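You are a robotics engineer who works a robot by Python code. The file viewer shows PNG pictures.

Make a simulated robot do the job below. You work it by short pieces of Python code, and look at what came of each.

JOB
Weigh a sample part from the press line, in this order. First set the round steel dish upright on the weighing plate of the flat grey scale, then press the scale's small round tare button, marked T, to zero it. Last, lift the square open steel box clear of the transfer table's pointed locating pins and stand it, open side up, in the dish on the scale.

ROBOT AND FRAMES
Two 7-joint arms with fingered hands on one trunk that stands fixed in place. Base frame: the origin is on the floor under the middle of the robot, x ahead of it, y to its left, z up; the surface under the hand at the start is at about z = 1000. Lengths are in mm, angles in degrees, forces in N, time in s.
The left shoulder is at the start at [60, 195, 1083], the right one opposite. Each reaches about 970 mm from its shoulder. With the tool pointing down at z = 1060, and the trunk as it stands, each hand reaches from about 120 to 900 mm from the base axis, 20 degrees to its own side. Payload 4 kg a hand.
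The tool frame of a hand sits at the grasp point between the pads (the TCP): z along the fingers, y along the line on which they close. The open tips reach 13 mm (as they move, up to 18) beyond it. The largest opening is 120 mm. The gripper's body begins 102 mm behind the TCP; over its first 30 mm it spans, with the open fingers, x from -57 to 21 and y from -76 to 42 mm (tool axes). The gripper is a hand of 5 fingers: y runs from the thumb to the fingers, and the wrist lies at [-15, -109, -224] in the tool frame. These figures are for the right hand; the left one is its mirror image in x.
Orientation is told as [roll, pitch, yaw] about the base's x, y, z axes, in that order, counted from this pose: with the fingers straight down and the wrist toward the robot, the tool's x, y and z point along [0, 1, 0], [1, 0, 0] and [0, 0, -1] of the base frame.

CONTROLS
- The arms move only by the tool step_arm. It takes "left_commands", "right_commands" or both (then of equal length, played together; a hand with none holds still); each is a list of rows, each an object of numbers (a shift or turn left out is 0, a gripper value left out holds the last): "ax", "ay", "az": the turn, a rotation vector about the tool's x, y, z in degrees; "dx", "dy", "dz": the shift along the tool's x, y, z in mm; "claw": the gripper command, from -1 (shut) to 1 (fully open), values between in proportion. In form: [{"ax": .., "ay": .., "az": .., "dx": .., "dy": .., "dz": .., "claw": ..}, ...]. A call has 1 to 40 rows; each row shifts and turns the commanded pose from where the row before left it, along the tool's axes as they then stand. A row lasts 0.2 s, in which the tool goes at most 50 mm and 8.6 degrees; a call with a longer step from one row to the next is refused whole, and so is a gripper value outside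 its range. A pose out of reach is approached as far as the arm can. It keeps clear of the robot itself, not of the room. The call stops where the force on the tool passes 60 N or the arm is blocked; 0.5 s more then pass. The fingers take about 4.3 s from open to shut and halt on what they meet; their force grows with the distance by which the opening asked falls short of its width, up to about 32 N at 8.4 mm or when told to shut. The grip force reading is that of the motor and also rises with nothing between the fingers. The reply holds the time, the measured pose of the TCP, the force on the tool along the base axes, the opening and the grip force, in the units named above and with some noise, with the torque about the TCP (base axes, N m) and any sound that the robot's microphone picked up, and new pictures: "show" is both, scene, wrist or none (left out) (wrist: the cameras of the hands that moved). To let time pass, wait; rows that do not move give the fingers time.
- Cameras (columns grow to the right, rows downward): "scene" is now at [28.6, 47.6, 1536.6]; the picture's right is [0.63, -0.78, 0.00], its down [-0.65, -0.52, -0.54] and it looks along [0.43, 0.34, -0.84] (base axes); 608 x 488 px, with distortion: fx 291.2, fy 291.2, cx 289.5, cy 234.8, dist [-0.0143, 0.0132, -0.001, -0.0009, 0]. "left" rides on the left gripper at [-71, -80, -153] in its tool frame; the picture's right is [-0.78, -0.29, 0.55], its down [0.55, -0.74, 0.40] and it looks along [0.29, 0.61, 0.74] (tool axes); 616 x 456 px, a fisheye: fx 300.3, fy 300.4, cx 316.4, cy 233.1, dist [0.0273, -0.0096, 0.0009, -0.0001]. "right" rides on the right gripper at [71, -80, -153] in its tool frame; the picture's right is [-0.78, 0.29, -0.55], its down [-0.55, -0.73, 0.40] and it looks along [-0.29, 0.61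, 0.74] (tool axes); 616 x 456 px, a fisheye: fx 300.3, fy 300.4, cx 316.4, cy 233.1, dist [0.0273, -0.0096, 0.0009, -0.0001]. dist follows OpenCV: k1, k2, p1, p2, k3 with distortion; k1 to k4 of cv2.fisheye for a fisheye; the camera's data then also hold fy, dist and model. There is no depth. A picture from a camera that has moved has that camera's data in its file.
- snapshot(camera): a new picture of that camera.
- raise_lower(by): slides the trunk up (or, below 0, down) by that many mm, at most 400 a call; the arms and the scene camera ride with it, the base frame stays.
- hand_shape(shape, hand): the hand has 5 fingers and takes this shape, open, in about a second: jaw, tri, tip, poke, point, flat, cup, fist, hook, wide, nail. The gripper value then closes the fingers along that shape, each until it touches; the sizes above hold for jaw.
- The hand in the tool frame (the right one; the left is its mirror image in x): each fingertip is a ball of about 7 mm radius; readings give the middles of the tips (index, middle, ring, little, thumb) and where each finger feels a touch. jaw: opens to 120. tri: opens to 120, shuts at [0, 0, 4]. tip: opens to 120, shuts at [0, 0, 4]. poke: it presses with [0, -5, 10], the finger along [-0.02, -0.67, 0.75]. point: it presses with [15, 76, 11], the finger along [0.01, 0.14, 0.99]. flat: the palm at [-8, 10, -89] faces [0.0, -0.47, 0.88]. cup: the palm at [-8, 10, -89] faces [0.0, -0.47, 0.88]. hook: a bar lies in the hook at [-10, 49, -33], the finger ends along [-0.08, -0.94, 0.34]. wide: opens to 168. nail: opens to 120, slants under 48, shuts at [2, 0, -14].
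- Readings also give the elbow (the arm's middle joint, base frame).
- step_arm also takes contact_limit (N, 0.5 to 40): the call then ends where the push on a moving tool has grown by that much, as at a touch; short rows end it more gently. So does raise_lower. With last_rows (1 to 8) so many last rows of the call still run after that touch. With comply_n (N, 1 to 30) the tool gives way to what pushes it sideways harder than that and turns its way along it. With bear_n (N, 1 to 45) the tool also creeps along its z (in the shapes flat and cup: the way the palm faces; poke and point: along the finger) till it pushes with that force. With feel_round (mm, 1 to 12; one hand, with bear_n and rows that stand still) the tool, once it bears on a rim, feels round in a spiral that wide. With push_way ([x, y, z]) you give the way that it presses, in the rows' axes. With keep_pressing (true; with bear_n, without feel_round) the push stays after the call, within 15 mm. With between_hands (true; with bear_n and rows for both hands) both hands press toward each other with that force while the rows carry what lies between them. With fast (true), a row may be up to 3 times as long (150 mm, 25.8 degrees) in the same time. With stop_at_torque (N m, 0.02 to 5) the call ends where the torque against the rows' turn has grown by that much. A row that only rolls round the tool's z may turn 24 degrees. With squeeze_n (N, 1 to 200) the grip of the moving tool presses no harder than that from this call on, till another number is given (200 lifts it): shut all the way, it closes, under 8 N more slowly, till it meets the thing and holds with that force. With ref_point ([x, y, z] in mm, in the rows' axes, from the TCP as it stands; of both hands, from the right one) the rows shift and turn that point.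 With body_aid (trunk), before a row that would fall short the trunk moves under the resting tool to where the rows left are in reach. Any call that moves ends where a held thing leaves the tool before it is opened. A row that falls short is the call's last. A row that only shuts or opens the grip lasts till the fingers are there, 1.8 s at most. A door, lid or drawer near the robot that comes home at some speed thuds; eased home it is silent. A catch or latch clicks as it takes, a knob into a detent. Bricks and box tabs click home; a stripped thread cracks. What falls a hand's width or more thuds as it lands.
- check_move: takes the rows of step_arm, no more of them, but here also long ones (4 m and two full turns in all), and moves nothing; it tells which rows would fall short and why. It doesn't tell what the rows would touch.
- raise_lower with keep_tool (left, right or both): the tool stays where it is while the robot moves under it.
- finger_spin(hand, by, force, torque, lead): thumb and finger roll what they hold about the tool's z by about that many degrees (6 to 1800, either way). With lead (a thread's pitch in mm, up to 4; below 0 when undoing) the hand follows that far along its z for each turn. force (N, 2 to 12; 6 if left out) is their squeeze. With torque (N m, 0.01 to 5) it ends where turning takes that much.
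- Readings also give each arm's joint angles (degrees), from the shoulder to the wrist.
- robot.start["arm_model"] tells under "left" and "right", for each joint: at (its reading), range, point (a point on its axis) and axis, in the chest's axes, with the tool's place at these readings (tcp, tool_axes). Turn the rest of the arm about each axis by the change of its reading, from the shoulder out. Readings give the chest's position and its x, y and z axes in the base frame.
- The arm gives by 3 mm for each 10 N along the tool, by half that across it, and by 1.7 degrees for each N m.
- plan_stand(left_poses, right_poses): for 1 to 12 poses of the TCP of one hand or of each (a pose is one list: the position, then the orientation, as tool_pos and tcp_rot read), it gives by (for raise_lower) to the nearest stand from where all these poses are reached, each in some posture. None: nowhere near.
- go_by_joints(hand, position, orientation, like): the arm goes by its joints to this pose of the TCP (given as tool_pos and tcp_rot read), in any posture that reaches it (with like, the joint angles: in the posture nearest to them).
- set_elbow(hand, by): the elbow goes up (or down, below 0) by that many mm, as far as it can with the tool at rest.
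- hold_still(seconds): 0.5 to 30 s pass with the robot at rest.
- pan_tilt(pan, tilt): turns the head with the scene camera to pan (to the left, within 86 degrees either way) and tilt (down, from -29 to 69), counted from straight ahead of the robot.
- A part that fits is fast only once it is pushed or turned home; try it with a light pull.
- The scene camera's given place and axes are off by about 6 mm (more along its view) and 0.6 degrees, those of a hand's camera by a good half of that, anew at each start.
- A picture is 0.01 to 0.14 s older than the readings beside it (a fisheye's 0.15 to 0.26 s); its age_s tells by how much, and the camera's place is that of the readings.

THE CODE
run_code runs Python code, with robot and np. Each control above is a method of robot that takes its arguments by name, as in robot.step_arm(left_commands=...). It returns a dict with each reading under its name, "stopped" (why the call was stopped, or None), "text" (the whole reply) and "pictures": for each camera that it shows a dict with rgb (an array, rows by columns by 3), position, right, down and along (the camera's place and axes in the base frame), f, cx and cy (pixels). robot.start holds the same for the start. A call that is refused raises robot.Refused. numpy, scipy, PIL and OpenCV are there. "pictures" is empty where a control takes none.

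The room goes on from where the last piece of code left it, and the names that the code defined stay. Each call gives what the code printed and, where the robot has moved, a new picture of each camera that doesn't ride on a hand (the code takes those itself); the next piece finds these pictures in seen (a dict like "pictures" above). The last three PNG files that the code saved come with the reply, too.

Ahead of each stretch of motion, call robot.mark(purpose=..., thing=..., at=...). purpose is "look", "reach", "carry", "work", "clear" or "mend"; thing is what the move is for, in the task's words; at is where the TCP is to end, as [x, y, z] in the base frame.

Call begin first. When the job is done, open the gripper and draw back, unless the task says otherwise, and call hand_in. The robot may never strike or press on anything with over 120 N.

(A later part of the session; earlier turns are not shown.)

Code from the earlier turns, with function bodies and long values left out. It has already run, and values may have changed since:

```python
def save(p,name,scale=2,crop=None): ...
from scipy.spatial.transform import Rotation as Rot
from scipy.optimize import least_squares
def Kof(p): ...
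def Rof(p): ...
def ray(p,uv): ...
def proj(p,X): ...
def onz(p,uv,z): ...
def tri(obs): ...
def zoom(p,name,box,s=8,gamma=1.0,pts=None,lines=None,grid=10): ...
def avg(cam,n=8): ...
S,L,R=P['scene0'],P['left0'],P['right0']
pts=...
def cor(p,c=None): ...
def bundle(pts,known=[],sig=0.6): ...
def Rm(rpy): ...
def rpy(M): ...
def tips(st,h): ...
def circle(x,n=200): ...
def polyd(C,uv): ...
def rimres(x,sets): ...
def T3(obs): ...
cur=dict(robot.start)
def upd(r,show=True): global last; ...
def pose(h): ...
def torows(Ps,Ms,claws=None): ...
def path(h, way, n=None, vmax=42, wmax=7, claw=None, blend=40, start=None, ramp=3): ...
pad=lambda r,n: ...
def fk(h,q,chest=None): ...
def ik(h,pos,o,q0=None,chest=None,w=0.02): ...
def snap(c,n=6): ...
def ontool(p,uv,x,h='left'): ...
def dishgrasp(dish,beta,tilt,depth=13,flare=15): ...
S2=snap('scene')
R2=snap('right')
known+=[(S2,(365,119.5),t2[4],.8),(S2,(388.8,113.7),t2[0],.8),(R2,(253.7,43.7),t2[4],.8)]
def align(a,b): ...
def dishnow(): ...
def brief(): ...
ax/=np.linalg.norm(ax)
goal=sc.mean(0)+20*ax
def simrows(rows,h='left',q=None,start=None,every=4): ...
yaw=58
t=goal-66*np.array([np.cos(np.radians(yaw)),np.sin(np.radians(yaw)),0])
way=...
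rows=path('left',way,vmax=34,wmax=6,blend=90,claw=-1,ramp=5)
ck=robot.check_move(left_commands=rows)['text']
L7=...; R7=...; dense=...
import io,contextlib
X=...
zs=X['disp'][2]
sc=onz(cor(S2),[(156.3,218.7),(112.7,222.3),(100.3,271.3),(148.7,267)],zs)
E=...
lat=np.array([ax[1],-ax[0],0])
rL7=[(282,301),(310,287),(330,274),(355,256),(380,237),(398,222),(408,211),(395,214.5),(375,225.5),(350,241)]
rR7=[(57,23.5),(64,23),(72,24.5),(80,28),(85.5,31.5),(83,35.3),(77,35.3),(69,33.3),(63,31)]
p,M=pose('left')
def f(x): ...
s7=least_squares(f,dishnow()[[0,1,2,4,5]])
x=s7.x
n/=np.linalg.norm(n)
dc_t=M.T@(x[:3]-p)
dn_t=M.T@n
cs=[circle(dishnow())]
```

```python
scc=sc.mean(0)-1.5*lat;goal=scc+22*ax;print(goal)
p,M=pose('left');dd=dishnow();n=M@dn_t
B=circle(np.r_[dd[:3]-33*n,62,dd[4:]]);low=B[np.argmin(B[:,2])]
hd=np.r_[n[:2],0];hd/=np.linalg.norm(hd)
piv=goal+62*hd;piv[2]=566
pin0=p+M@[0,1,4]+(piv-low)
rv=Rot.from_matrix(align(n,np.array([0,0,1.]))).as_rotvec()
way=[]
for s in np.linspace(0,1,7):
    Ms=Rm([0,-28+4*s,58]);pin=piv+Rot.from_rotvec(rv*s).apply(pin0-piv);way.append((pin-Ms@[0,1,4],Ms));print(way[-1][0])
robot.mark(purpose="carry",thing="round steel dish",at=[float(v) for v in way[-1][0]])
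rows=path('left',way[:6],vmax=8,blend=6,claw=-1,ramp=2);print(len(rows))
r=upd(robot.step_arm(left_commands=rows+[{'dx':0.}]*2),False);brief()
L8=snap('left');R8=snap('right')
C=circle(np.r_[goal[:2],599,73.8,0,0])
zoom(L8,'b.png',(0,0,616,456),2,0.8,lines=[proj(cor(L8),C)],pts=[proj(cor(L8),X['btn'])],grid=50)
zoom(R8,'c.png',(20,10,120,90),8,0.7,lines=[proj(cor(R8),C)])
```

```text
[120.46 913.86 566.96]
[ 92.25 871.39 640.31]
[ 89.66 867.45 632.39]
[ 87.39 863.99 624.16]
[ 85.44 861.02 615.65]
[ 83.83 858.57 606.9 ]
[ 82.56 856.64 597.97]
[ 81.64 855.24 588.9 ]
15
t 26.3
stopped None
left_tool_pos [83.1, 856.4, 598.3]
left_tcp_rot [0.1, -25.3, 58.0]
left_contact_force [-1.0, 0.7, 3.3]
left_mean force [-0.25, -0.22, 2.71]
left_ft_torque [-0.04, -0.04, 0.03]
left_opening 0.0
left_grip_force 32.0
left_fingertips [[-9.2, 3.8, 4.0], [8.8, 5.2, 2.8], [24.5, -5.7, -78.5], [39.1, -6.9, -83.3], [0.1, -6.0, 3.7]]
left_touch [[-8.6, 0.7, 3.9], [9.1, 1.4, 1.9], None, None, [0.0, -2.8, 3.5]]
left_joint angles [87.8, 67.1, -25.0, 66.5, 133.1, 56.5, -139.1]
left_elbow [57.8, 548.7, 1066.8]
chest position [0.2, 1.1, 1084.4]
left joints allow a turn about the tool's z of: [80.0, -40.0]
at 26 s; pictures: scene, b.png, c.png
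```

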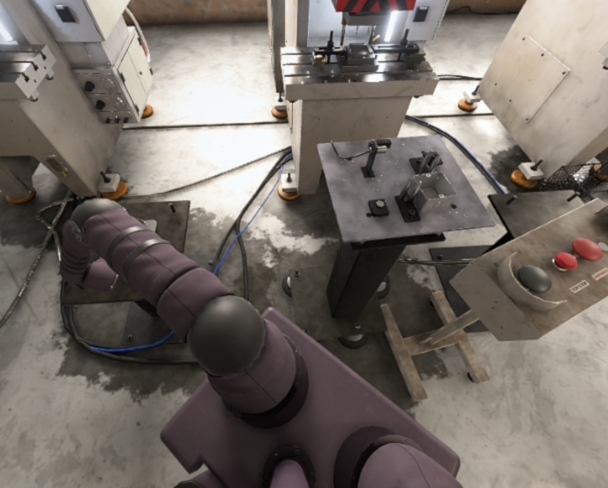

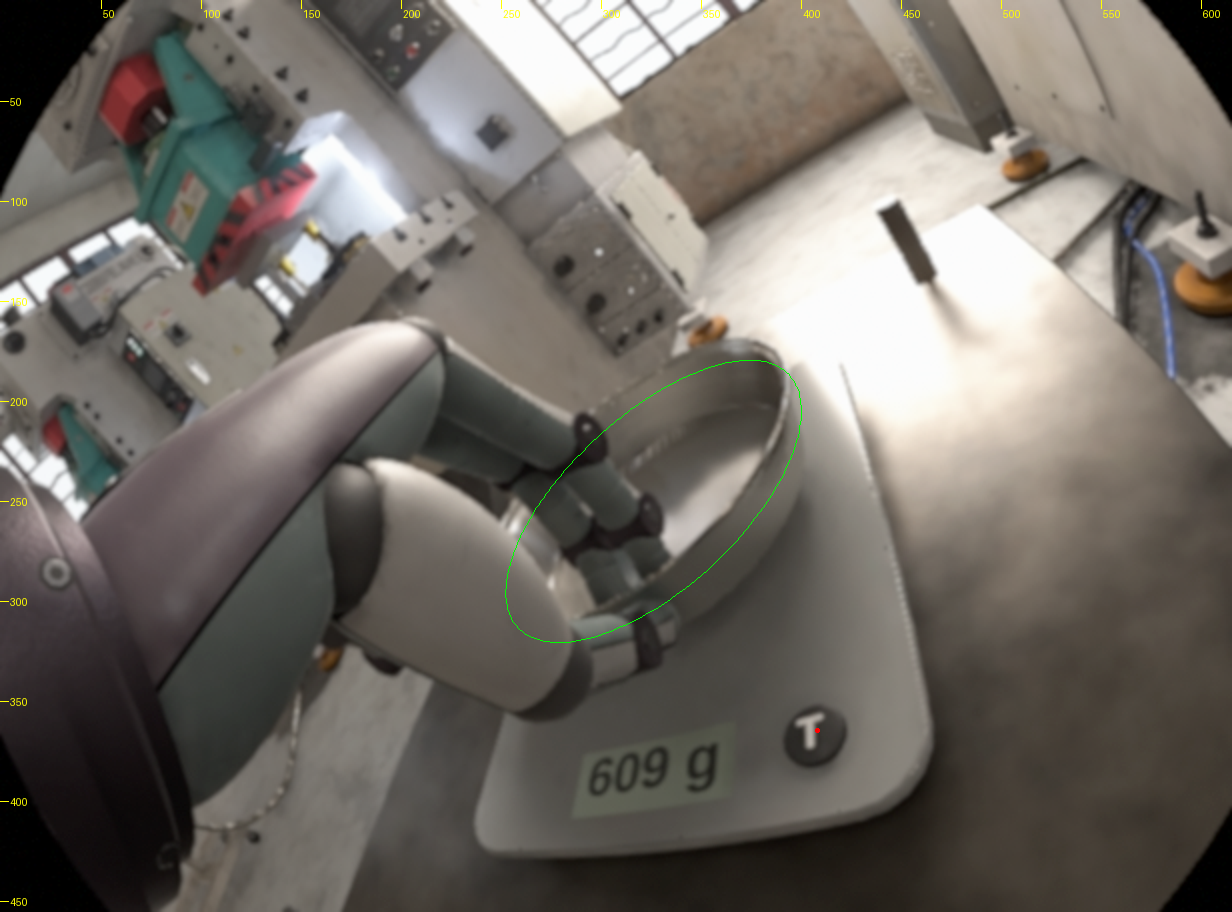

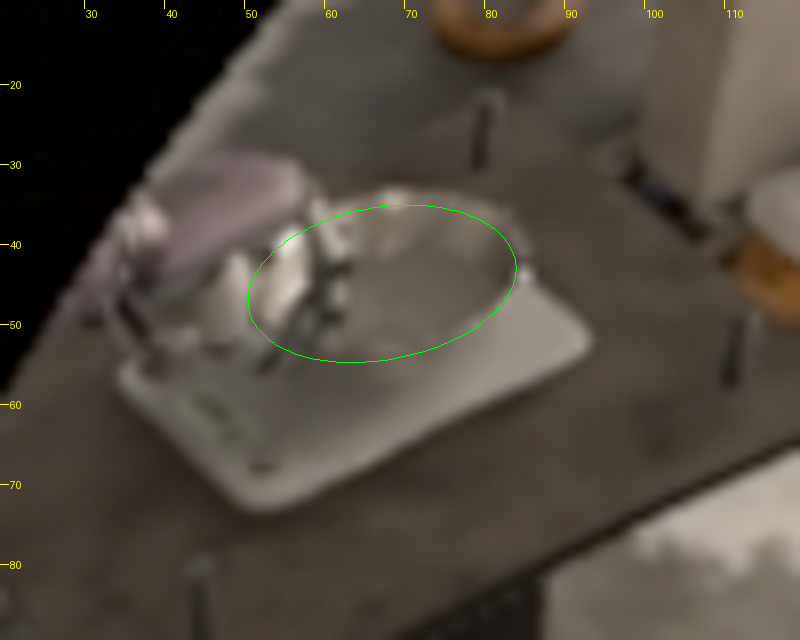

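```python
zoom(L8,'a.png',(270,335,450,425),6,0.7)
zoom(L8,'b.png',(240,80,480,340),4,0.7)
```

```text
at 26 s; pictures: a.png, b.png
```

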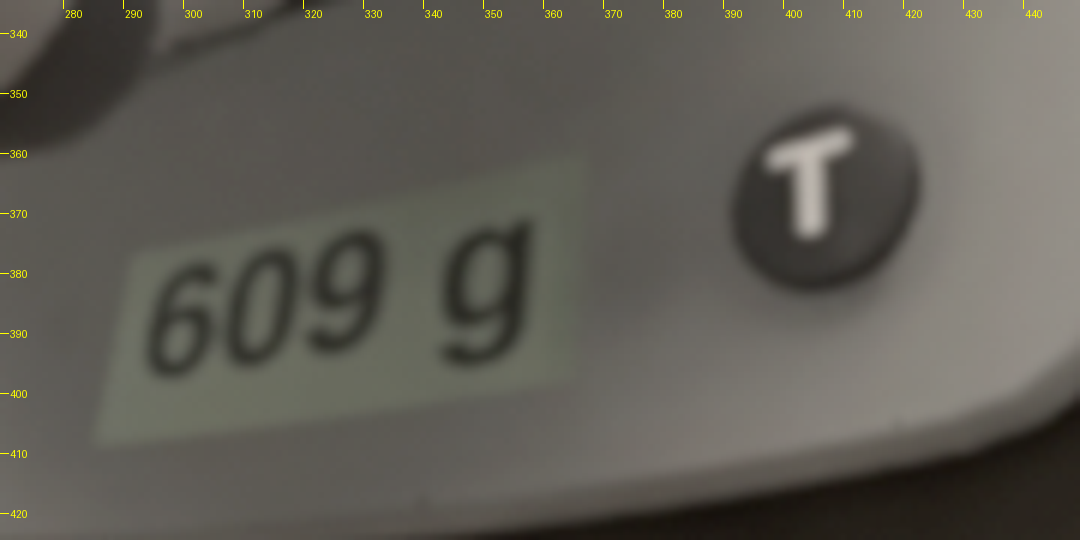

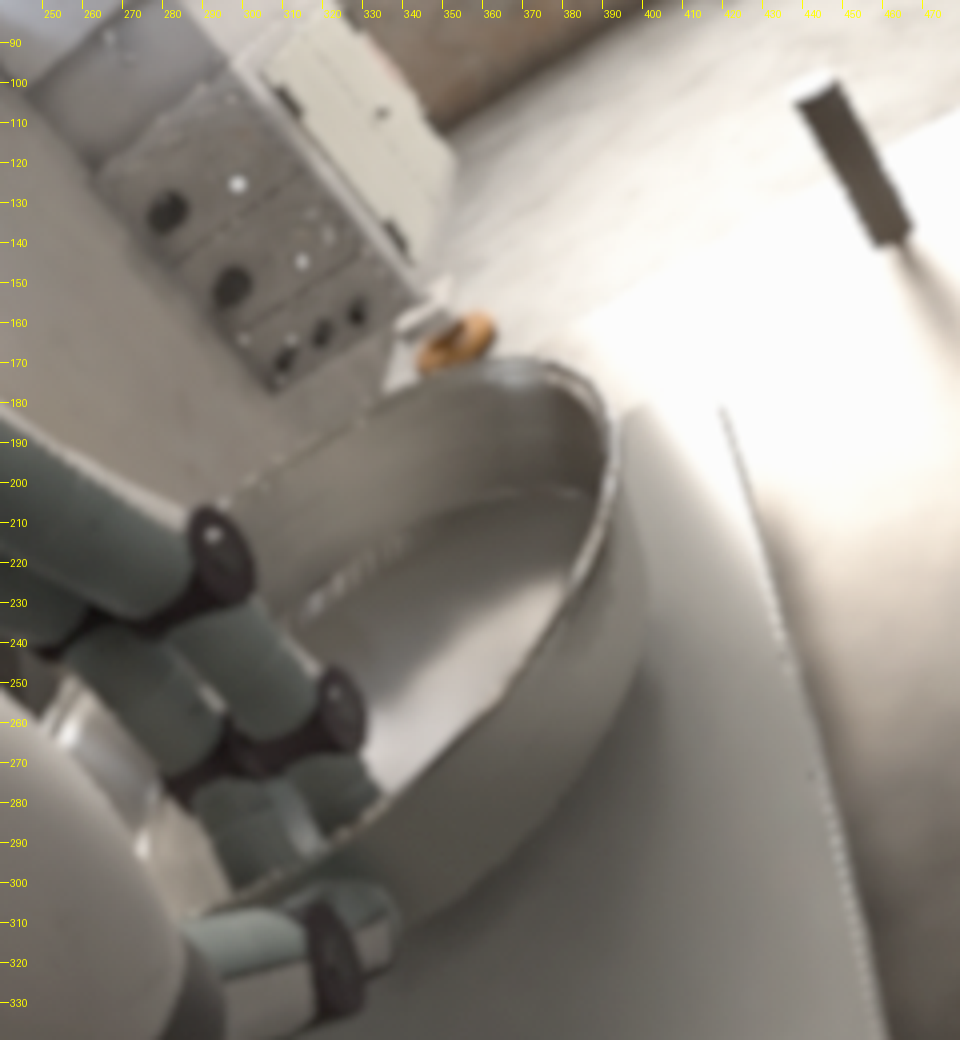

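```python
for nm,a,b in [('T',(466.3,423.5),(404.6,365.5)),('d1',(367,428.8),(291.3,377)),('d2',(435,417),(367,359.3)),('d3',(436,446.8),(365,398))]:
    print(nm,T3([(L7,a),(L8,b)]))
pts['btn']+=[(L8,(404.6,365.5))];pts['disp']+=[(L8,(327.5,386.5))];pts['peg1']+=[(L8,(443,101))]
pts['d1']=[(L7,(367,428.8)),(L8,(291.3,377))];pts['d2']=[(L7,(435,417)),(L8,(367,359.3))]
with contextlib.redirect_stdout(io.StringIO()) as f: X=bundle(pts,known)
print('\n'.join(f.getvalue().split('\n')[:2]+f.getvalue().split('\n')[-10:]))
rL8=[(252,258),(257,248),(295,205),(325,185),(345,174.5),(368,170),(384,176),(392,190),(389.5,210),(381,229),(362,257),(336,280),(310,298),(290,308)]
s8=least_squares(lambda x:rimres(np.r_[x[:3],74.3,x[3:]],[(L8,rL8)]),[120,914,607,0,0]);print(s8.x,np.std(s8.fun))
```

```text
T (array([ 82.64, 797.55, 572.62]), [[-0.7, 0.8], [0.9, -1.2]])
d1 (array([ 30.66, 866.94, 569.35]), [[-0.5, 0.8], [0.6, -1.0]])
d2 (array([ 73.59, 823.16, 570.6 ]), [[-0.7, 0.9], [0.9, -1.2]])
d3 (array([ 56.42, 805.47, 571.3 ]), [[-0.6, 1.0], [0.8, -1.4]])
tabfar [ 616.13   99.18 1049.66] [[-0.1, -0.1], [0.0, -0.2], [-0.2, -0.1], [0.2, -0.1], [-0.1, 0.2]]
tabnear [ 573.87   49.46 1049.7 ] [[-0.1, 0.2], [-0.1, -0.2], [-0.2, -0.3], [0.3, -0.1], [0.0, 0.2]]
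btn [ 82.4  797.08 572.64] [[-0.1, -0.1], [-0.2, -0.4], [-0.9, 0.8], [0.7, -0.5]]
peg1 [321.03 906.49 600.55] [[0.2, 0.1], [0.2, -0.4], [0.7, -0.3], [-0.8, 0.2], [0.4, -0.2]]
peg2 [ 80.02 681.57 601.03] [[-0.0, -0.1], [-0.0, 0.0]]
peg3 [ 130.64 1111.61  599.12] [[0.0, -0.0], [-0.0, 0.0]]
logo [167.7  961.68 568.6 ] [[0.0, -0.1], [-0.1, 0.1]]
disp [ 44.75 834.42 569.39] [[0.4, 0.0], [-0.4, 0.1], [-0.3, 0.5], [0.2, -0.5]]
d1 [ 30.4  865.68 570.42] [[-0.4, 0.9], [0.4, -0.6]]
d2 [ 73.22 821.86 571.83] [[-0.7, 1.2], [0.5, -0.7]]
{'scene': array([-4.79, -0.76, -4.73,  0.19,  0.53, -0.29]), 'left': array([ 1.06,  0.24, -1.16, -0.16,  0.38,  0.18]), 'right': array([ 4.57,  0.69,  5.83,  0.04,  0.03, -0.07])}

[121.12 916.4  609.36   0.    -0.02] 0.46665023292919244
at 26 s; pictures: none, as the robot has not moved
```

```python
p,M=pose('left')
btn=np.array([82.5,797.5,574.])
Mp=Rm([0,-22,58]);hov=btn+[0,0,62]-Mp@[0,-5,10]
robot.mark(purpose="clear",thing="round steel dish",at=[float(v) for v in hov])
up=M.T@[0,0,1.0]
rows=[{'dx':float(up[0]),'dy':float(up[1]),'dz':float(up[2]),'claw':-0.65},{'claw':-0.65}]+path('left',[(p+[-4,-6,36],M),(hov,Mp)],vmax=16,blend=14,ramp=2,start=(p+[0,0,1.],M))
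r=upd(robot.step_arm(left_commands=rows),False);brief()
robot.mark(purpose="reach",thing="tare button marked T",at=[float(v) for v in btn-Mp@[0,-5,10]])
r=upd(robot.hand_shape(shape='poke',hand='left'),False);brief()
L9=snap('left');R9=snap('right')
C=circle(np.r_[121.1,916.4,609,74.3,0,0])
zoom(L9,'b.png',(0,0,616,456),2,0.8,lines=[proj(cor(L9),C)],pts=[proj(cor(L9),btn)]+list(proj(cor(L9),tips(cur,'left'))),grid=50)
zoom(R9,'c.png',(20,10,120,90),8,0.7,lines=[proj(cor(R9),C)])
print(tips(cur,'left'))
```

```text
t 30.2
stopped None
left_tool_pos [82.6, 797.8, 646.8]
left_tcp_rot [-0.2, -21.6, 58.3]
left_contact_force [0.2, 0.0, 0.1]
left_ft_torque [0.01, 0.02, -0.02]
left_opening 21.7
left_grip_force 0.1
left_fingertips [[-9.7, 17.4, 4.9], [9.3, 17.0, 5.4], [24.4, -10.9, -65.9], [37.3, -11.1, -72.5], [0.2, -18.4, 3.0]]
left_joint angles [84.7, 54.9, -26.2, 86.6, 131.2, 59.2, -144.2]
left_elbow [74.6, 544.1, 1142.7]
chest position [0.3, 1.2, 1084.3]
left joints allow a turn about the tool's z of: [100.0, -40.0]
t 31.9
stopped None
left_tool_pos [82.5, 797.7, 646.6]
left_tcp_rot [-0.2, -21.5, 58.3]
left_contact_force [-0.8, 0.0, -0.5]
left_ft_torque [-0.01, 0.01, 0.01]
left_opening 0.0
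left_grip_force 0.0
left_fingertips [[-0.3, 7.2, 7.1], [8.3, -6.3, -49.6], [23.7, -11.0, -62.5], [38.4, -11.1, -67.9], [-11.7, 8.4, -45.6]]
left_joint angles [84.7, 54.9, -26.2, 86.5, 131.2, 59.2, -144.1]
left_elbow [74.6, 544.1, 1142.7]
chest position [0.3, 1.2, 1084.3]
[[ 87.66 805.44 642.63]
 [ 62.66 781.71 690.41]
 [ 44.75 782.1  700.64]
 [ 31.15 788.08 705.58]
 [ 87.64 784.05 692.14]]
at 32 s; pictures: scene, b.png, c.png
```

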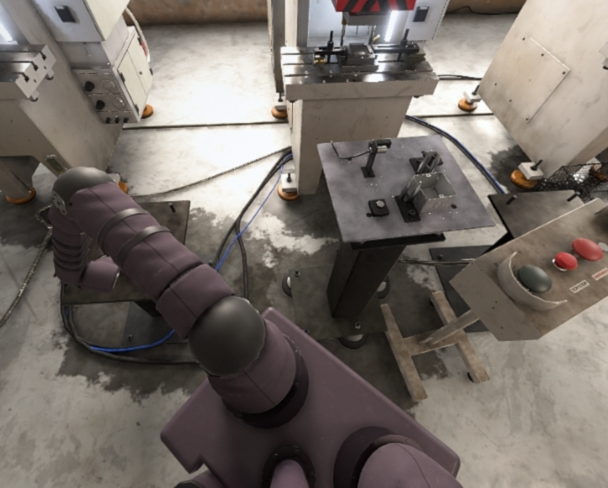

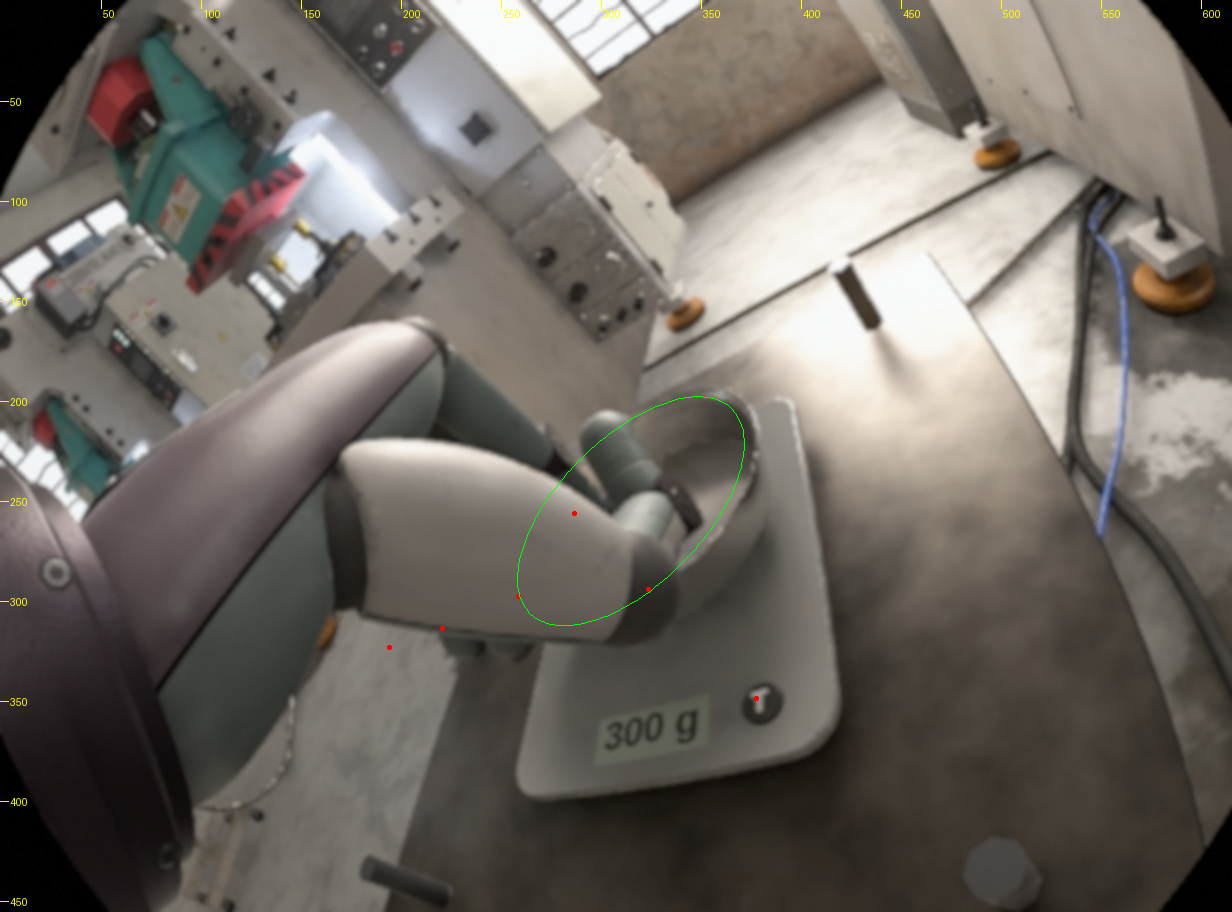

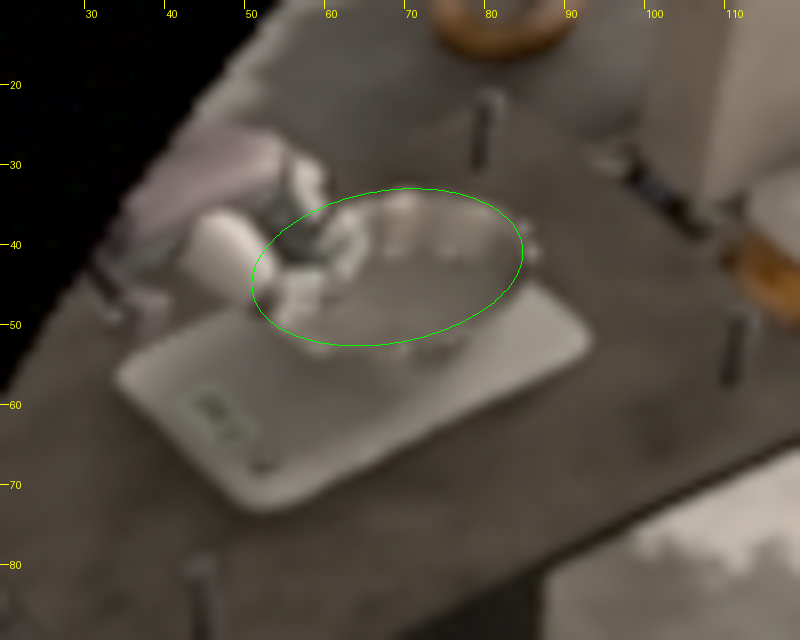

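```python
r=robot.snapshot(camera='left');print(r['text'])
zoom(L9,'a.png',(280,180,440,400),5,0.7)
print(T3([(L7,(466.3,423.5)),(L8,(404.6,365.5)),(L9,(380.3,350))]),onz(cor(L9),(380.3,350),573))
```

```text
taken
(array([ 82.74, 797.65, 571.14]), [[-0.6, 0.6], [1.6, -0.4], [-0.5, -0.3]]) [ 82.7  795.62 573.  ]
at 32 s; pictures: a.png
```

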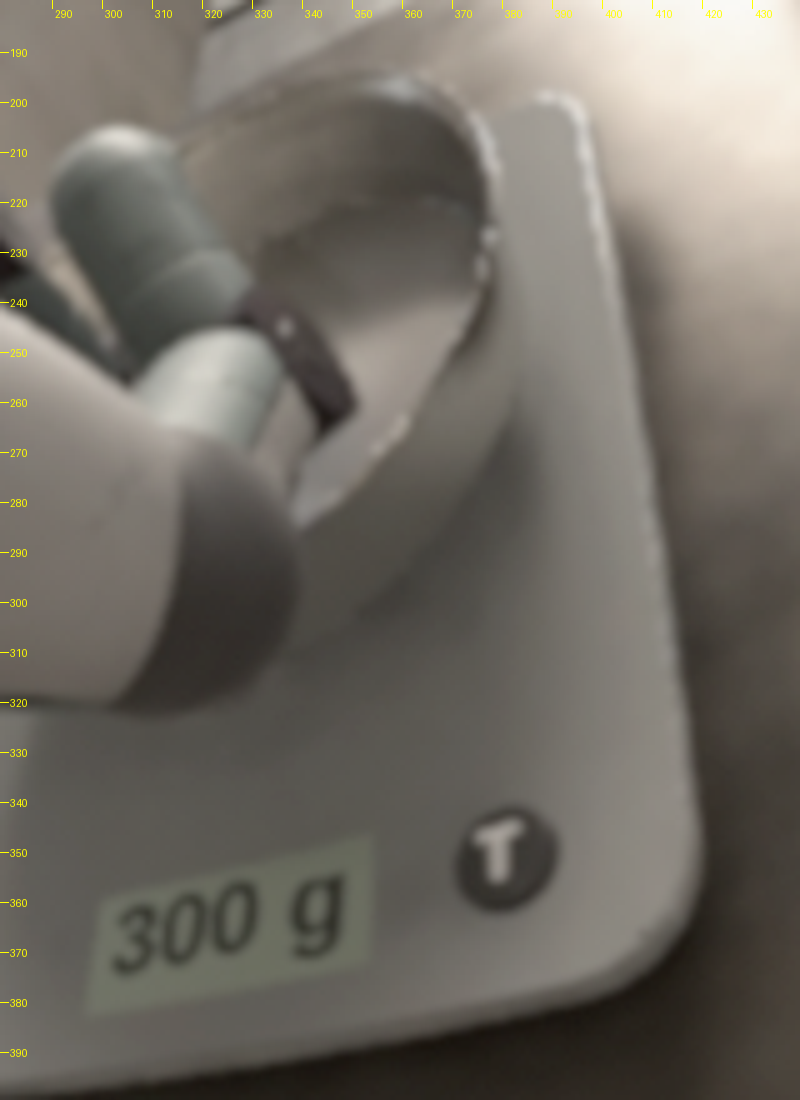

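```python
btn=np.array([82.9,796.6,573.])
tipc=np.array([-0.3,5.5,7.1])
tgt=btn+[0,0,7+13]-Mp@tipc
r=upd(robot.step_arm(left_commands=path('left',[(tgt,Mp)],vmax=14,ramp=2)+[{'dx':0.}]),False);brief();print(tips(cur,'left'))
L10=snap('left')
zoom(L10,'a.png',(220,180,440,400),4,0.7,pts=[proj(cor(L10),btn)]+list(proj(cor(L10),tips(cur,'left')))[:1])
```

```text
t 33.6
stopped None
left_tool_pos [79.5, 792.3, 598.7]
left_tcp_rot [0.1, -22.1, 57.6]
left_contact_force [0.5, 0.2, 0.0]
left_ft_torque [-0.04, 0.02, 0.01]
left_opening 0.0
left_grip_force 0.1
left_fingertips [[-0.8, 0.4, 5.3], [9.8, -8.3, -55.3], [24.0, -10.9, -65.3], [37.0, -11.1, -73.5], [-6.0, 3.7, -47.5]]
left_joint angles [86.4, 62.4, -25.4, 81.5, 134.3, 61.4, -146.7]
left_elbow [63.1, 548.9, 1092.6]
chest position [0.3, 1.2, 1084.3]
left joints allow a turn about the tool's z of: [100.0, -40.0]
[[ 81.43 793.87 593.94]
 [ 56.04 773.43 646.83]
 [ 40.75 775.82 655.14]
 [ 28.03 780.01 662.68]
 [ 76.9  776.85 644.09]]
at 34 s; pictures: scene, a.png
```

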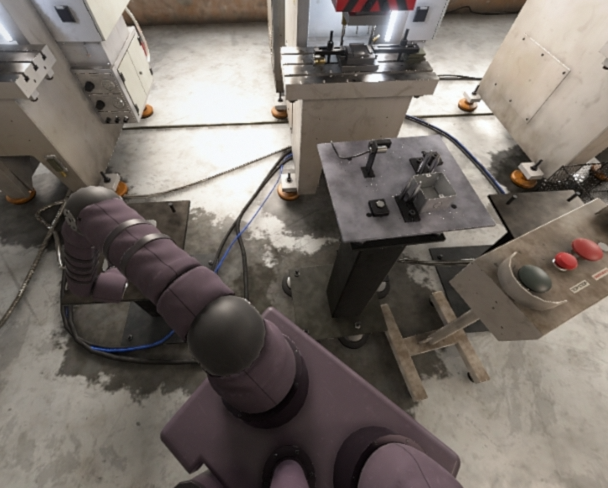

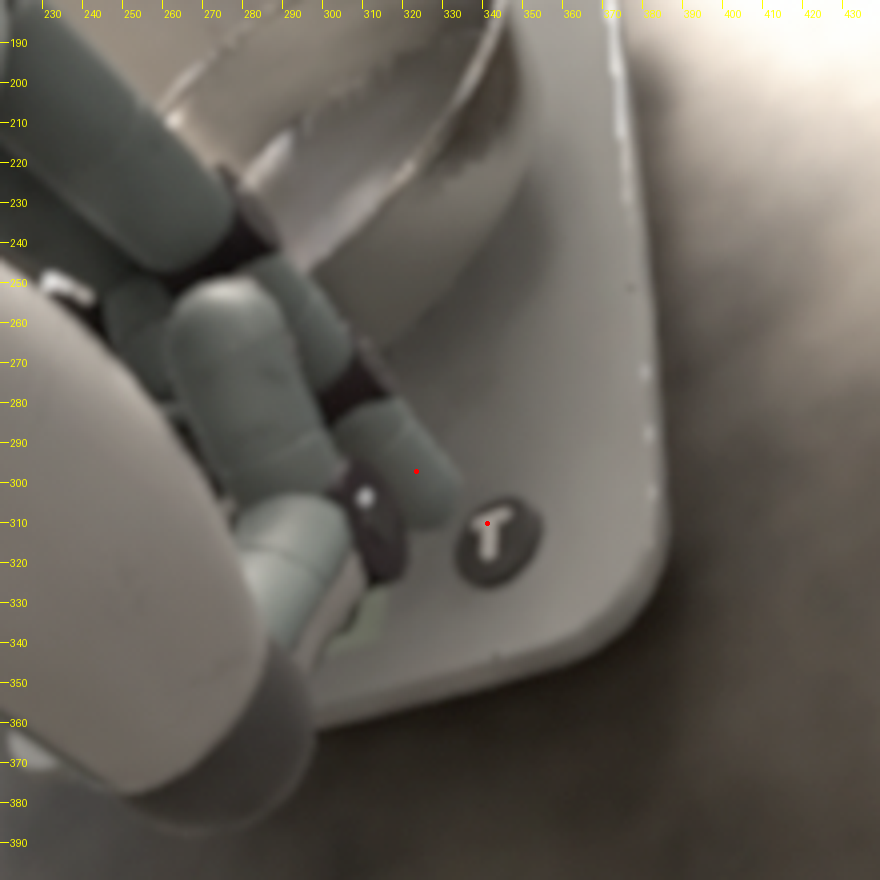

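```python
p,M=pose('left')
def wrow(M,d,**k):
    v=M.T@np.array(d,float);return dict(dx=float(v[0]),dy=float(v[1]),dz=float(v[2]),**k)
robot.mark(purpose="work",thing="tare button marked T",at=[float(v) for v in p+[1.8,2.8,-16]])
rows=[wrow(M,[0.9,1.4,-3.5])]*2+[wrow(M,[0,0,-2])]*2+[wrow(M,[0,0,-1.2])]*11+[wrow(M,[0,0,8]),wrow(M,[0,0,16]),wrow(M,[0,0,20]),wrow(M,[0,0,14])]
r=upd(robot.step_arm(left_commands=rows,contact_limit=6,last_rows=4),False);brief();print(tips(cur,'left'))
L11=snap('left')
zoom(L11,'a.png',(220,160,460,420),4,0.7,pts=[proj(cor(L11),btn)])
```

```text
t 38.0
stopped None
left_tool_pos [80.7, 793.2, 638.0]
left_tcp_rot [0.1, -22.1, 57.6]
left_contact_force [-0.2, 0.1, 0.8]
left_ft_torque [-0.01, -0.01, 0.01]
left_opening 0.0
left_grip_force 0.0
left_fingertips [[-0.8, 0.4, 5.3], [9.8, -8.3, -55.3], [24.0, -10.9, -65.3], [37.0, -11.1, -73.5], [-6.0, 3.7, -47.5]]
left_joint angles [85.1, 56.5, -26.4, 86.3, 132.1, 61.1, -145.4]
left_elbow [69.2, 545.2, 1132.1]
chest position [0.3, 1.1, 1084.3]
left joints allow a turn about the tool's z of: [100.0, -40.0]
a touch in row 14; it went on from row 16
heard: click
[[ 82.63 794.77 633.24]
 [ 57.24 774.33 686.13]
 [ 41.95 776.72 694.44]
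 [ 29.23 780.91 701.98]
 [ 78.1  777.75 683.39]]
at 38 s; pictures: scene, a.png
```

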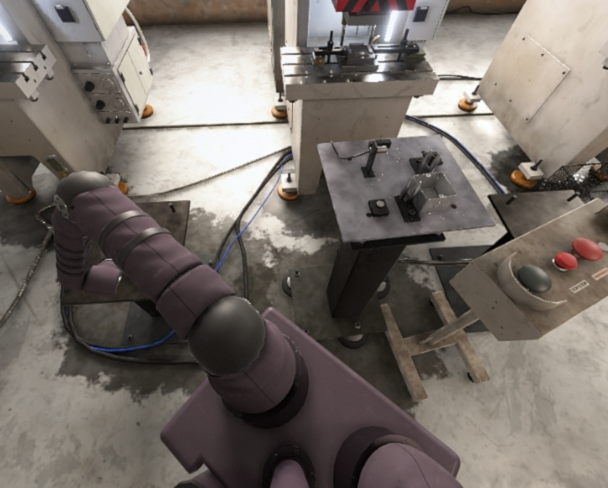

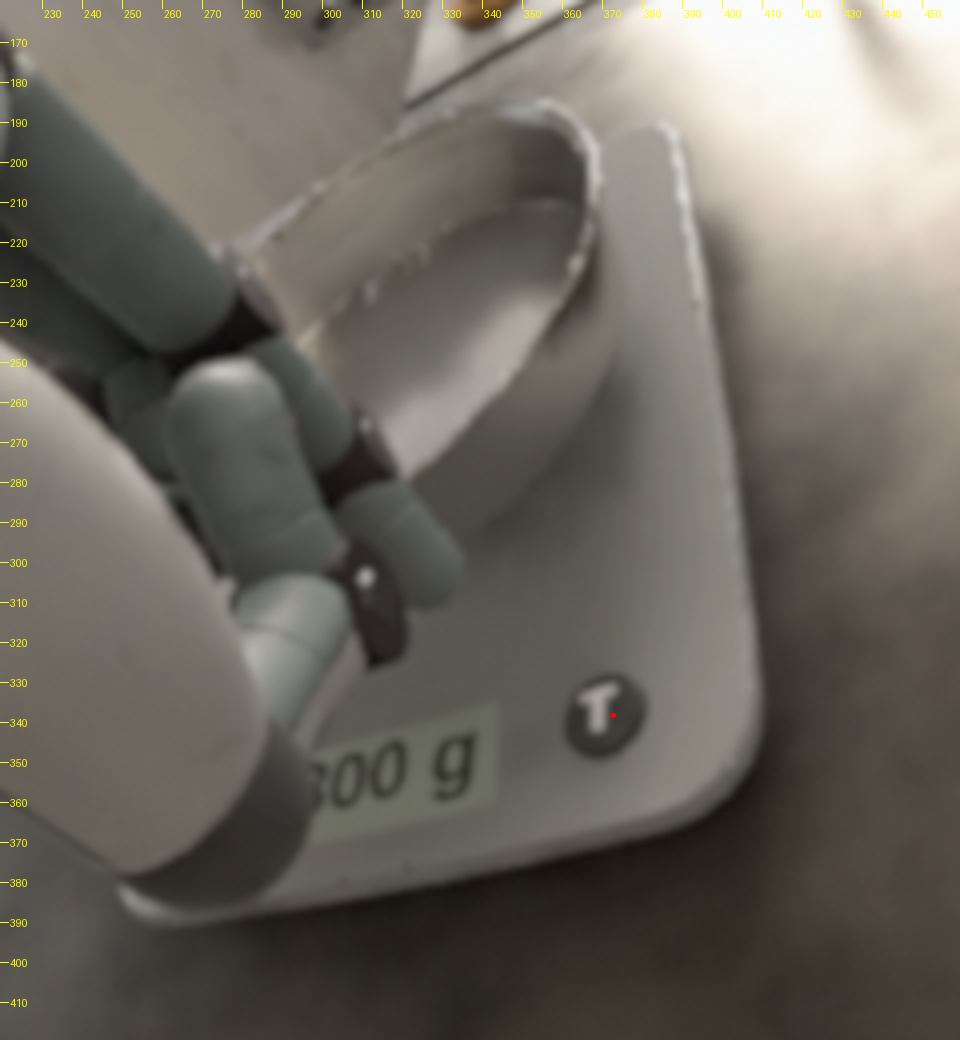

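```python
r=upd(robot.hold_still(seconds=1.5),False);brief()
L11=snap('left')
zoom(L11,'a.png',(220,160,460,420),4,0.7)
```

```text
t 39.5
stopped None
left_tool_pos [80.8, 793.2, 637.9]
left_tcp_rot [0.1, -22.1, 57.6]
left_contact_force [-0.5, -0.8, 0.4]
left_mean force [-0.15, -0.07, 0.09]
left_ft_torque [0.02, 0.01, 0.02]
left_opening 0.0
left_grip_force 0.1
left_fingertips [[-0.8, 0.4, 5.3], [9.8, -8.3, -55.3], [24.0, -10.9, -65.3], [37.0, -11.1, -73.5], [-6.0, 3.7, -47.5]]
left_joint angles [85.1, 56.5, -26.4, 86.3, 132.1, 61.1, -145.4]
left_elbow [69.2, 545.2, 1132.1]
chest position [0.3, 1.2, 1084.3]
at 40 s; pictures: scene, a.png
```

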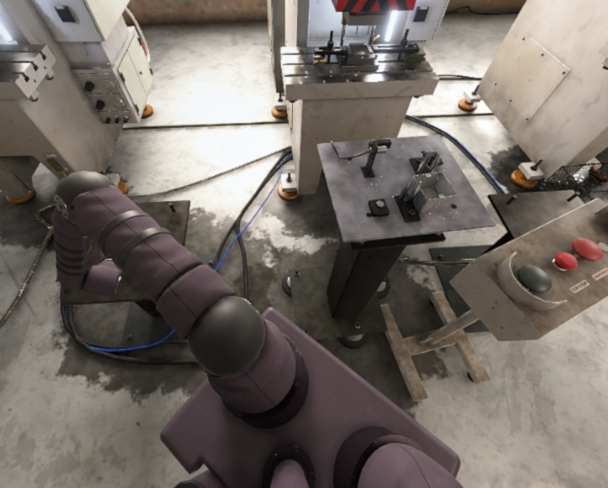

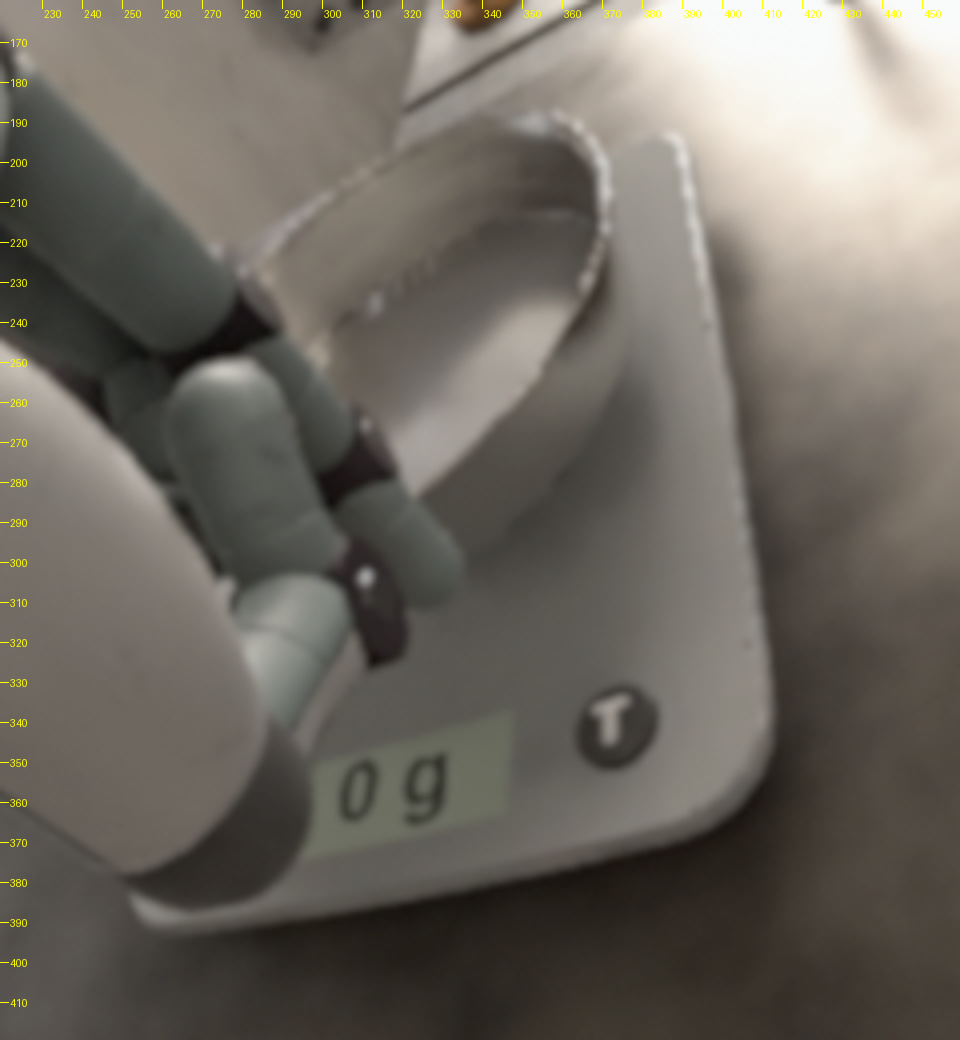

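```python
print('ring joints',ontool(S2,[(385,90),(370.5,94)],25),'thumb',ontool(S2,[(358.5,114),(353.5,99)],0),'index',ontool(S2,[(394.3,107.5),(396.5,94.5)],-7))
rL11=[(287,218),(300,208),(320,196.5),(340,189.5),(355,189),(365,193.5),(370.5,205),(369.5,220),(365,232),(353,255),(337,272),(326,282)]
rL9=[(320,205),(340,197.5),(358,195),(370,199),(377,211),(377.3,227),(373,240),(360,264),(349,277),(340,285)]
s11=least_squares(lambda x:rimres(np.r_[x[:3],74.3,0,0],[(L11,rL11),(L9,rL9)]),[120,914,607]);print(s11.x,np.std(s11.fun));dpos=s11.x
bc=(X['tabfar']+X['tabnear'])/2;dv=X['tabfar']-X['tabnear'];byaw=np.degrees(np.arctan2(dv[1],dv[0]));print(bc,byaw)
print(robot.plan_stand(left_poses=[[bc[0],bc[1],1036,0,0,byaw],[bc[0],bc[1],1150,0,0,byaw]])['text'])
for y in [45,60,75,90,105,120,135]: print(y,robot.plan_stand(left_poses=[[dpos[0],dpos[1],612,0,0,y]])['text'],ik('left',np.r_[dpos[:2],612],[0,0,y]))
way=[([105,790,760],[0,-20,54]),([330,750,960],[0,-12,35]),([530,510,1150],[0,-3,25]),([590,170,1190],[0,0,44]),([bc[0],bc[1],1165],[0,0,byaw]),([bc[0],bc[1],1120],[0,0,byaw])]
rows=path('left',way,vmax=44,wmax=7,blend=70,ramp=4);print(len(rows))
simrows(rows,every=4)
print(robot.check_move(left_commands=rows)['text'])
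```

```text
ring joints [[ 25.    31.26 -40.72]
 [ 25.    -2.64 -43.68]] thumb [[  0.   -40.06 -17.67]
 [  0.   -42.64 -58.96]] index [[ -7.    43.19  -7.26]
 [ -7.    52.16 -37.06]]
[121.75 903.84 614.5 ] 0.8692169127647045
[ 595.     74.32 1049.68] 49.63919618738935
by: 0.0
45 by: -200.0 (array([ 76.77,  79.15, -55.01,  28.4 ,  98.55,  49.49, -79.01]), np.float64(0.05031605396019831), array([ 109.49,  536.87, 1008.48]))
60 by: -200.0 (array([ 71.13,  75.62, -53.09,  39.67,  98.01,  39.39, -71.83]), np.float64(0.043769513377735776), array([ 143.1,  534.6, 1031.1]))
75 by: -200.0 (array([ 65.95,  74.96, -54.95,  45.7 ,  95.77,  30.05, -57.3 ]), np.float64(0.055086666410190506), array([ 172.17,  527.29, 1039.08]))
90 by: -200.0 (array([  94.48,   63.74,    7.21,   54.43,  153.15,   -5.55, -159.4 ]), np.float64(0.03149811965308641), array([  38.11,  548.23, 1086.45]))
105 by: -200.0 (array([  81.24,   62.95,  -15.24,   55.13,  161.84,   -8.59, -137.82]), np.float64(0.0208952622012125), array([  99.87,  546.45, 1093.04]))
120 by: -200.0 (array([  74.1 ,   65.63,  -26.88,   51.08,  164.  ,  -18.6 , -118.36]), np.float64(0.0241049368823714), array([ 134.66,  540.75, 1081.19]))
135 by: -200.0 (array([  72.59,   69.51,  -30.24,   42.39,  164.  ,  -32.77, -103.28]), np.float64(0.034200672147170305), array([ 143.41,  537.78, 1058.98]))
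34
3 [100. 791. 721.] [  81.   44.  -28.   94.  124.   57. -141.] 0.0 [  84.  525. 1209.]
7 [203. 773. 847.] [  66.   24.  -28.   99.  103.   42. -126.] 0.0 [ 113.  456. 1318.]
11 [327. 740. 958.] [ 43.  12. -29.  95.  66.  28. -88.] 0.0 [ 125.  391. 1372.]
15 [ 424.  637. 1049.] [ 18.  -2. -24. 108.  -7.  16. -14.] 0.0 [  78.  336. 1409.]
19 [ 514.  522. 1135.] [ 13.  -3.  -6. 106. -36.  32.  23.] 0.0 [  74.  323. 1415.]
23 [ 556.  364. 1167.] [  4.  -2.   8. 111. -55.  49.  61.] 0.0 [  85.  312. 1418.]
27 [ 584.  197. 1184.] [-10.  11.  17. 103. -60.  72.  87.] 0.0 [ 158.  283. 1413.]
31 [ 595.   75. 1145.] [-20.  25.  19.  97. -61.  82. 106.] 0.0 [ 225.  228. 1396.]
33 [ 595.   74. 1120.] [-20.  26.  19. 100. -62.  80. 109.] 0.0 [ 229.  229. 1394.]
max step 23.631615689024333
every row is in reach
left fingertips at the last pose, as now bent (base frame): [[598.0, 76.0, 1115.0], [585.0, 76.0, 1175.0], [572.0, 83.0, 1185.0], [562.0, 92.0, 1193.0], [604.0, 75.0, 1167.0]]
at 40 s; pictures: scene
```

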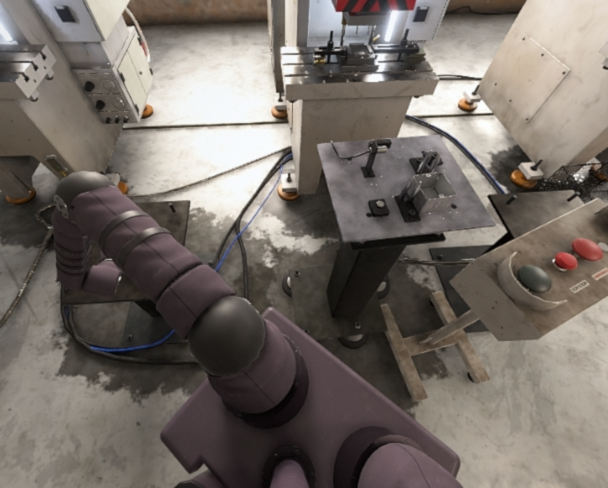

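```python
for y,tl in [(60,0),(70,0),(80,0),(60,-8)]:
    rows=path('left',[([110,880,720],[0,tl,y]),([124,914,700],[0,tl,y]),([124,914,606],[0,tl,y])])
    print(y,tl,robot.check_move(left_commands=rows)['text'])
way=[([105,790,770],[0,-18,52]),([330,760,990],[0,-8,25]),([530,520,1170],[0,0,20]),([590,170,1190],[0,0,44]),([bc[0],bc[1],1165],[0,0,byaw]),([bc[0],bc[1],1120],[0,0,byaw])]
rows=path('left',way,vmax=44,wmax=7,blend=70,ramp=4);print(len(rows))
simrows(rows,every=4)
print(robot.check_move(left_commands=rows)['text'])
```

```text
60 0 every row is in reach
left fingertips at the last pose, as now bent (base frame): [[125.0, 914.0, 601.0], [113.0, 912.0, 661.0], [98.0, 917.0, 671.0], [87.0, 923.0, 679.0], [132.0, 915.0, 653.0]]
70 0 every row is in reach
left fingertips at the last pose, as now bent (base frame): [[125.0, 914.0, 601.0], [113.0, 910.0, 661.0], [98.0, 912.0, 671.0], [86.0, 916.0, 679.0], [131.0, 916.0, 653.0]]
80 0 every row is in reach
left fingertips at the last pose, as now bent (base frame): [[125.0, 914.0, 601.0], [114.0, 908.0, 661.0], [99.0, 907.0, 671.0], [86.0, 910.0, 679.0], [131.0, 917.0, 653.0]]
60 -8 every row is in reach
left fingertips at the last pose, as now bent (base frame): [[126.0, 914.0, 601.0], [109.0, 905.0, 659.0], [94.0, 909.0, 669.0], [82.0, 914.0, 677.0], [128.0, 909.0, 653.0]]
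34
3 [ 98. 791. 723.] [  80.   44.  -29.   93.  121.   57. -139.] 0.0 [  86.  524. 1211.]
7 [196. 778. 859.] [  64.   24.  -31.   94.   93.   44. -118.] 0.0 [ 118.  455. 1317.]
11 [318. 754. 978.] [ 40.  16. -35.  86.  57.  41. -83.] 0.0 [ 140.  399. 1363.]
15 [ 419.  653. 1070.] [ 11.   2. -35.  95.  12.  32. -37.] 0.0 [  98.  343. 1404.]
19 [ 513.  534. 1154.] [ -0.  -1. -21.  96. -23.  40.   5.] 0.0 [  89.  328. 1412.]
23 [ 555.  372. 1178.] [-11.  -1.  -7. 107. -50.  50.  52.] 0.0 [  88.  315. 1417.]
27 [ 584.  200. 1186.] [-23.  10.   2. 103. -57.  69.  85.] 0.0 [ 151.  272. 1418.]
31 [ 595.   75. 1146.] [-32.  25.   5.  96. -57.  78. 104.] 0.0 [ 211.  207. 1405.]
33 [ 595.   74. 1120.] [-31.  25.   4. 100. -58.  75. 106.] 0.0 [ 214.  206. 1403.]
max step 14.898545707774915
every row is in reach
left fingertips at the last pose, as now bent (base frame): [[598.0, 75.0, 1115.0], [585.0, 76.0, 1175.0], [572.0, 83.0, 1185.0], [562.0, 92.0, 1193.0], [605.0, 75.0, 1167.0]]
at 40 s; pictures: scene
```

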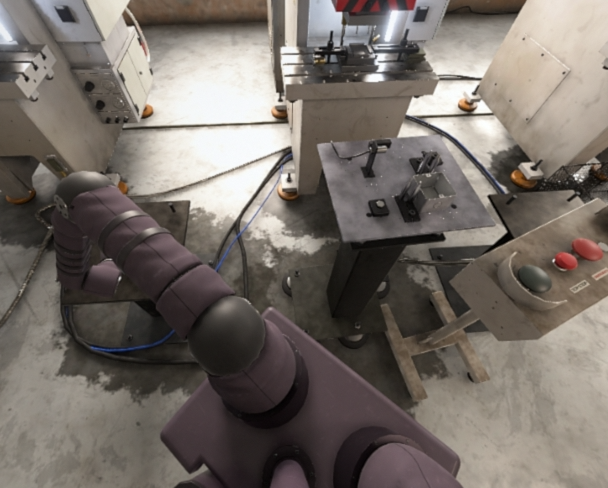

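```python
robot.mark(purpose="reach",thing="square open steel box",at=[float(bc[0]),float(bc[1]),1036])
upd(robot.hand_shape(shape='tri',hand='left'),False)
rows=path('left',way,vmax=44,wmax=7,blend=70,ramp=4,claw=0.6)
r=upd(robot.step_arm(left_commands=rows+[{'dx':0.}]),False);brief();print(tips(cur,'left'))
S12=snap('scene');L12=snap('left');R12=snap('right')
def boxlines(c,yaw,h=51,w=36.7):
    M=Rot.from_euler('z',yaw,degrees=True).as_matrix();Q=np.array([[w,w,0],[w,-w,0],[-w,-w,0],[-w,w,0],[w,w,0]])
    return [dense(c+Q@M.T),dense(c+(Q-[0,0,h])@M.T)]
BL=boxlines(bc,byaw)
zoom(S12,'a.png',(80,200,180,290),9,0.8,lines=[proj(cor(S12),circle(np.r_[124,914,607,74.3,0,0]))])
zoom(L12,'b.png',(200,130,520,420),4,0.7,lines=[proj(cor(L12),b) for b in BL],pts=proj(cor(L12),[X[k] for k in ['tabfar','tabnear','pinA','pinB','pinC','pinD']]),grid=20)
zoom(R12,'c.png',(160,10,330,180),6,0.7,lines=[proj(cor(R12),b) for b in BL],pts=proj(cor(R12),tips(cur,'left')))
```

```text
t 48.5
stopped None
left_tool_pos [599.3, 74.5, 1122.5]
left_tcp_rot [0.3, -0.1, 49.6]
left_contact_force [0.4, 0.6, -0.6]
left_ft_torque [0.04, 0.02, 0.0]
left_opening 94.0
left_grip_force 0.0
left_fingertips [[-9.5, 55.4, 3.4], [9.1, 54.9, 5.0], [23.7, -10.5, -66.2], [37.0, -11.1, -73.5], [-0.5, -56.5, 4.1]]
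left_joint angles [-30.2, 25.1, 5.6, 98.9, -58.1, 76.4, 106.1]
left_elbow [215.9, 209.8, 1400.9]
chest position [1.3, -1.6, 1083.6]
left joints allow a turn about the tool's z of: [190.0, -70.0]
[[ 642.43  110.55 1119.15]
 [ 627.94  122.23 1117.64]
 [ 574.64   81.55 1188.8 ]
 [ 564.14   89.68 1196.17]
 [ 563.05   31.17 1118.3 ]]
at 49 s; pictures: scene, a.png, b.png, c.png
```

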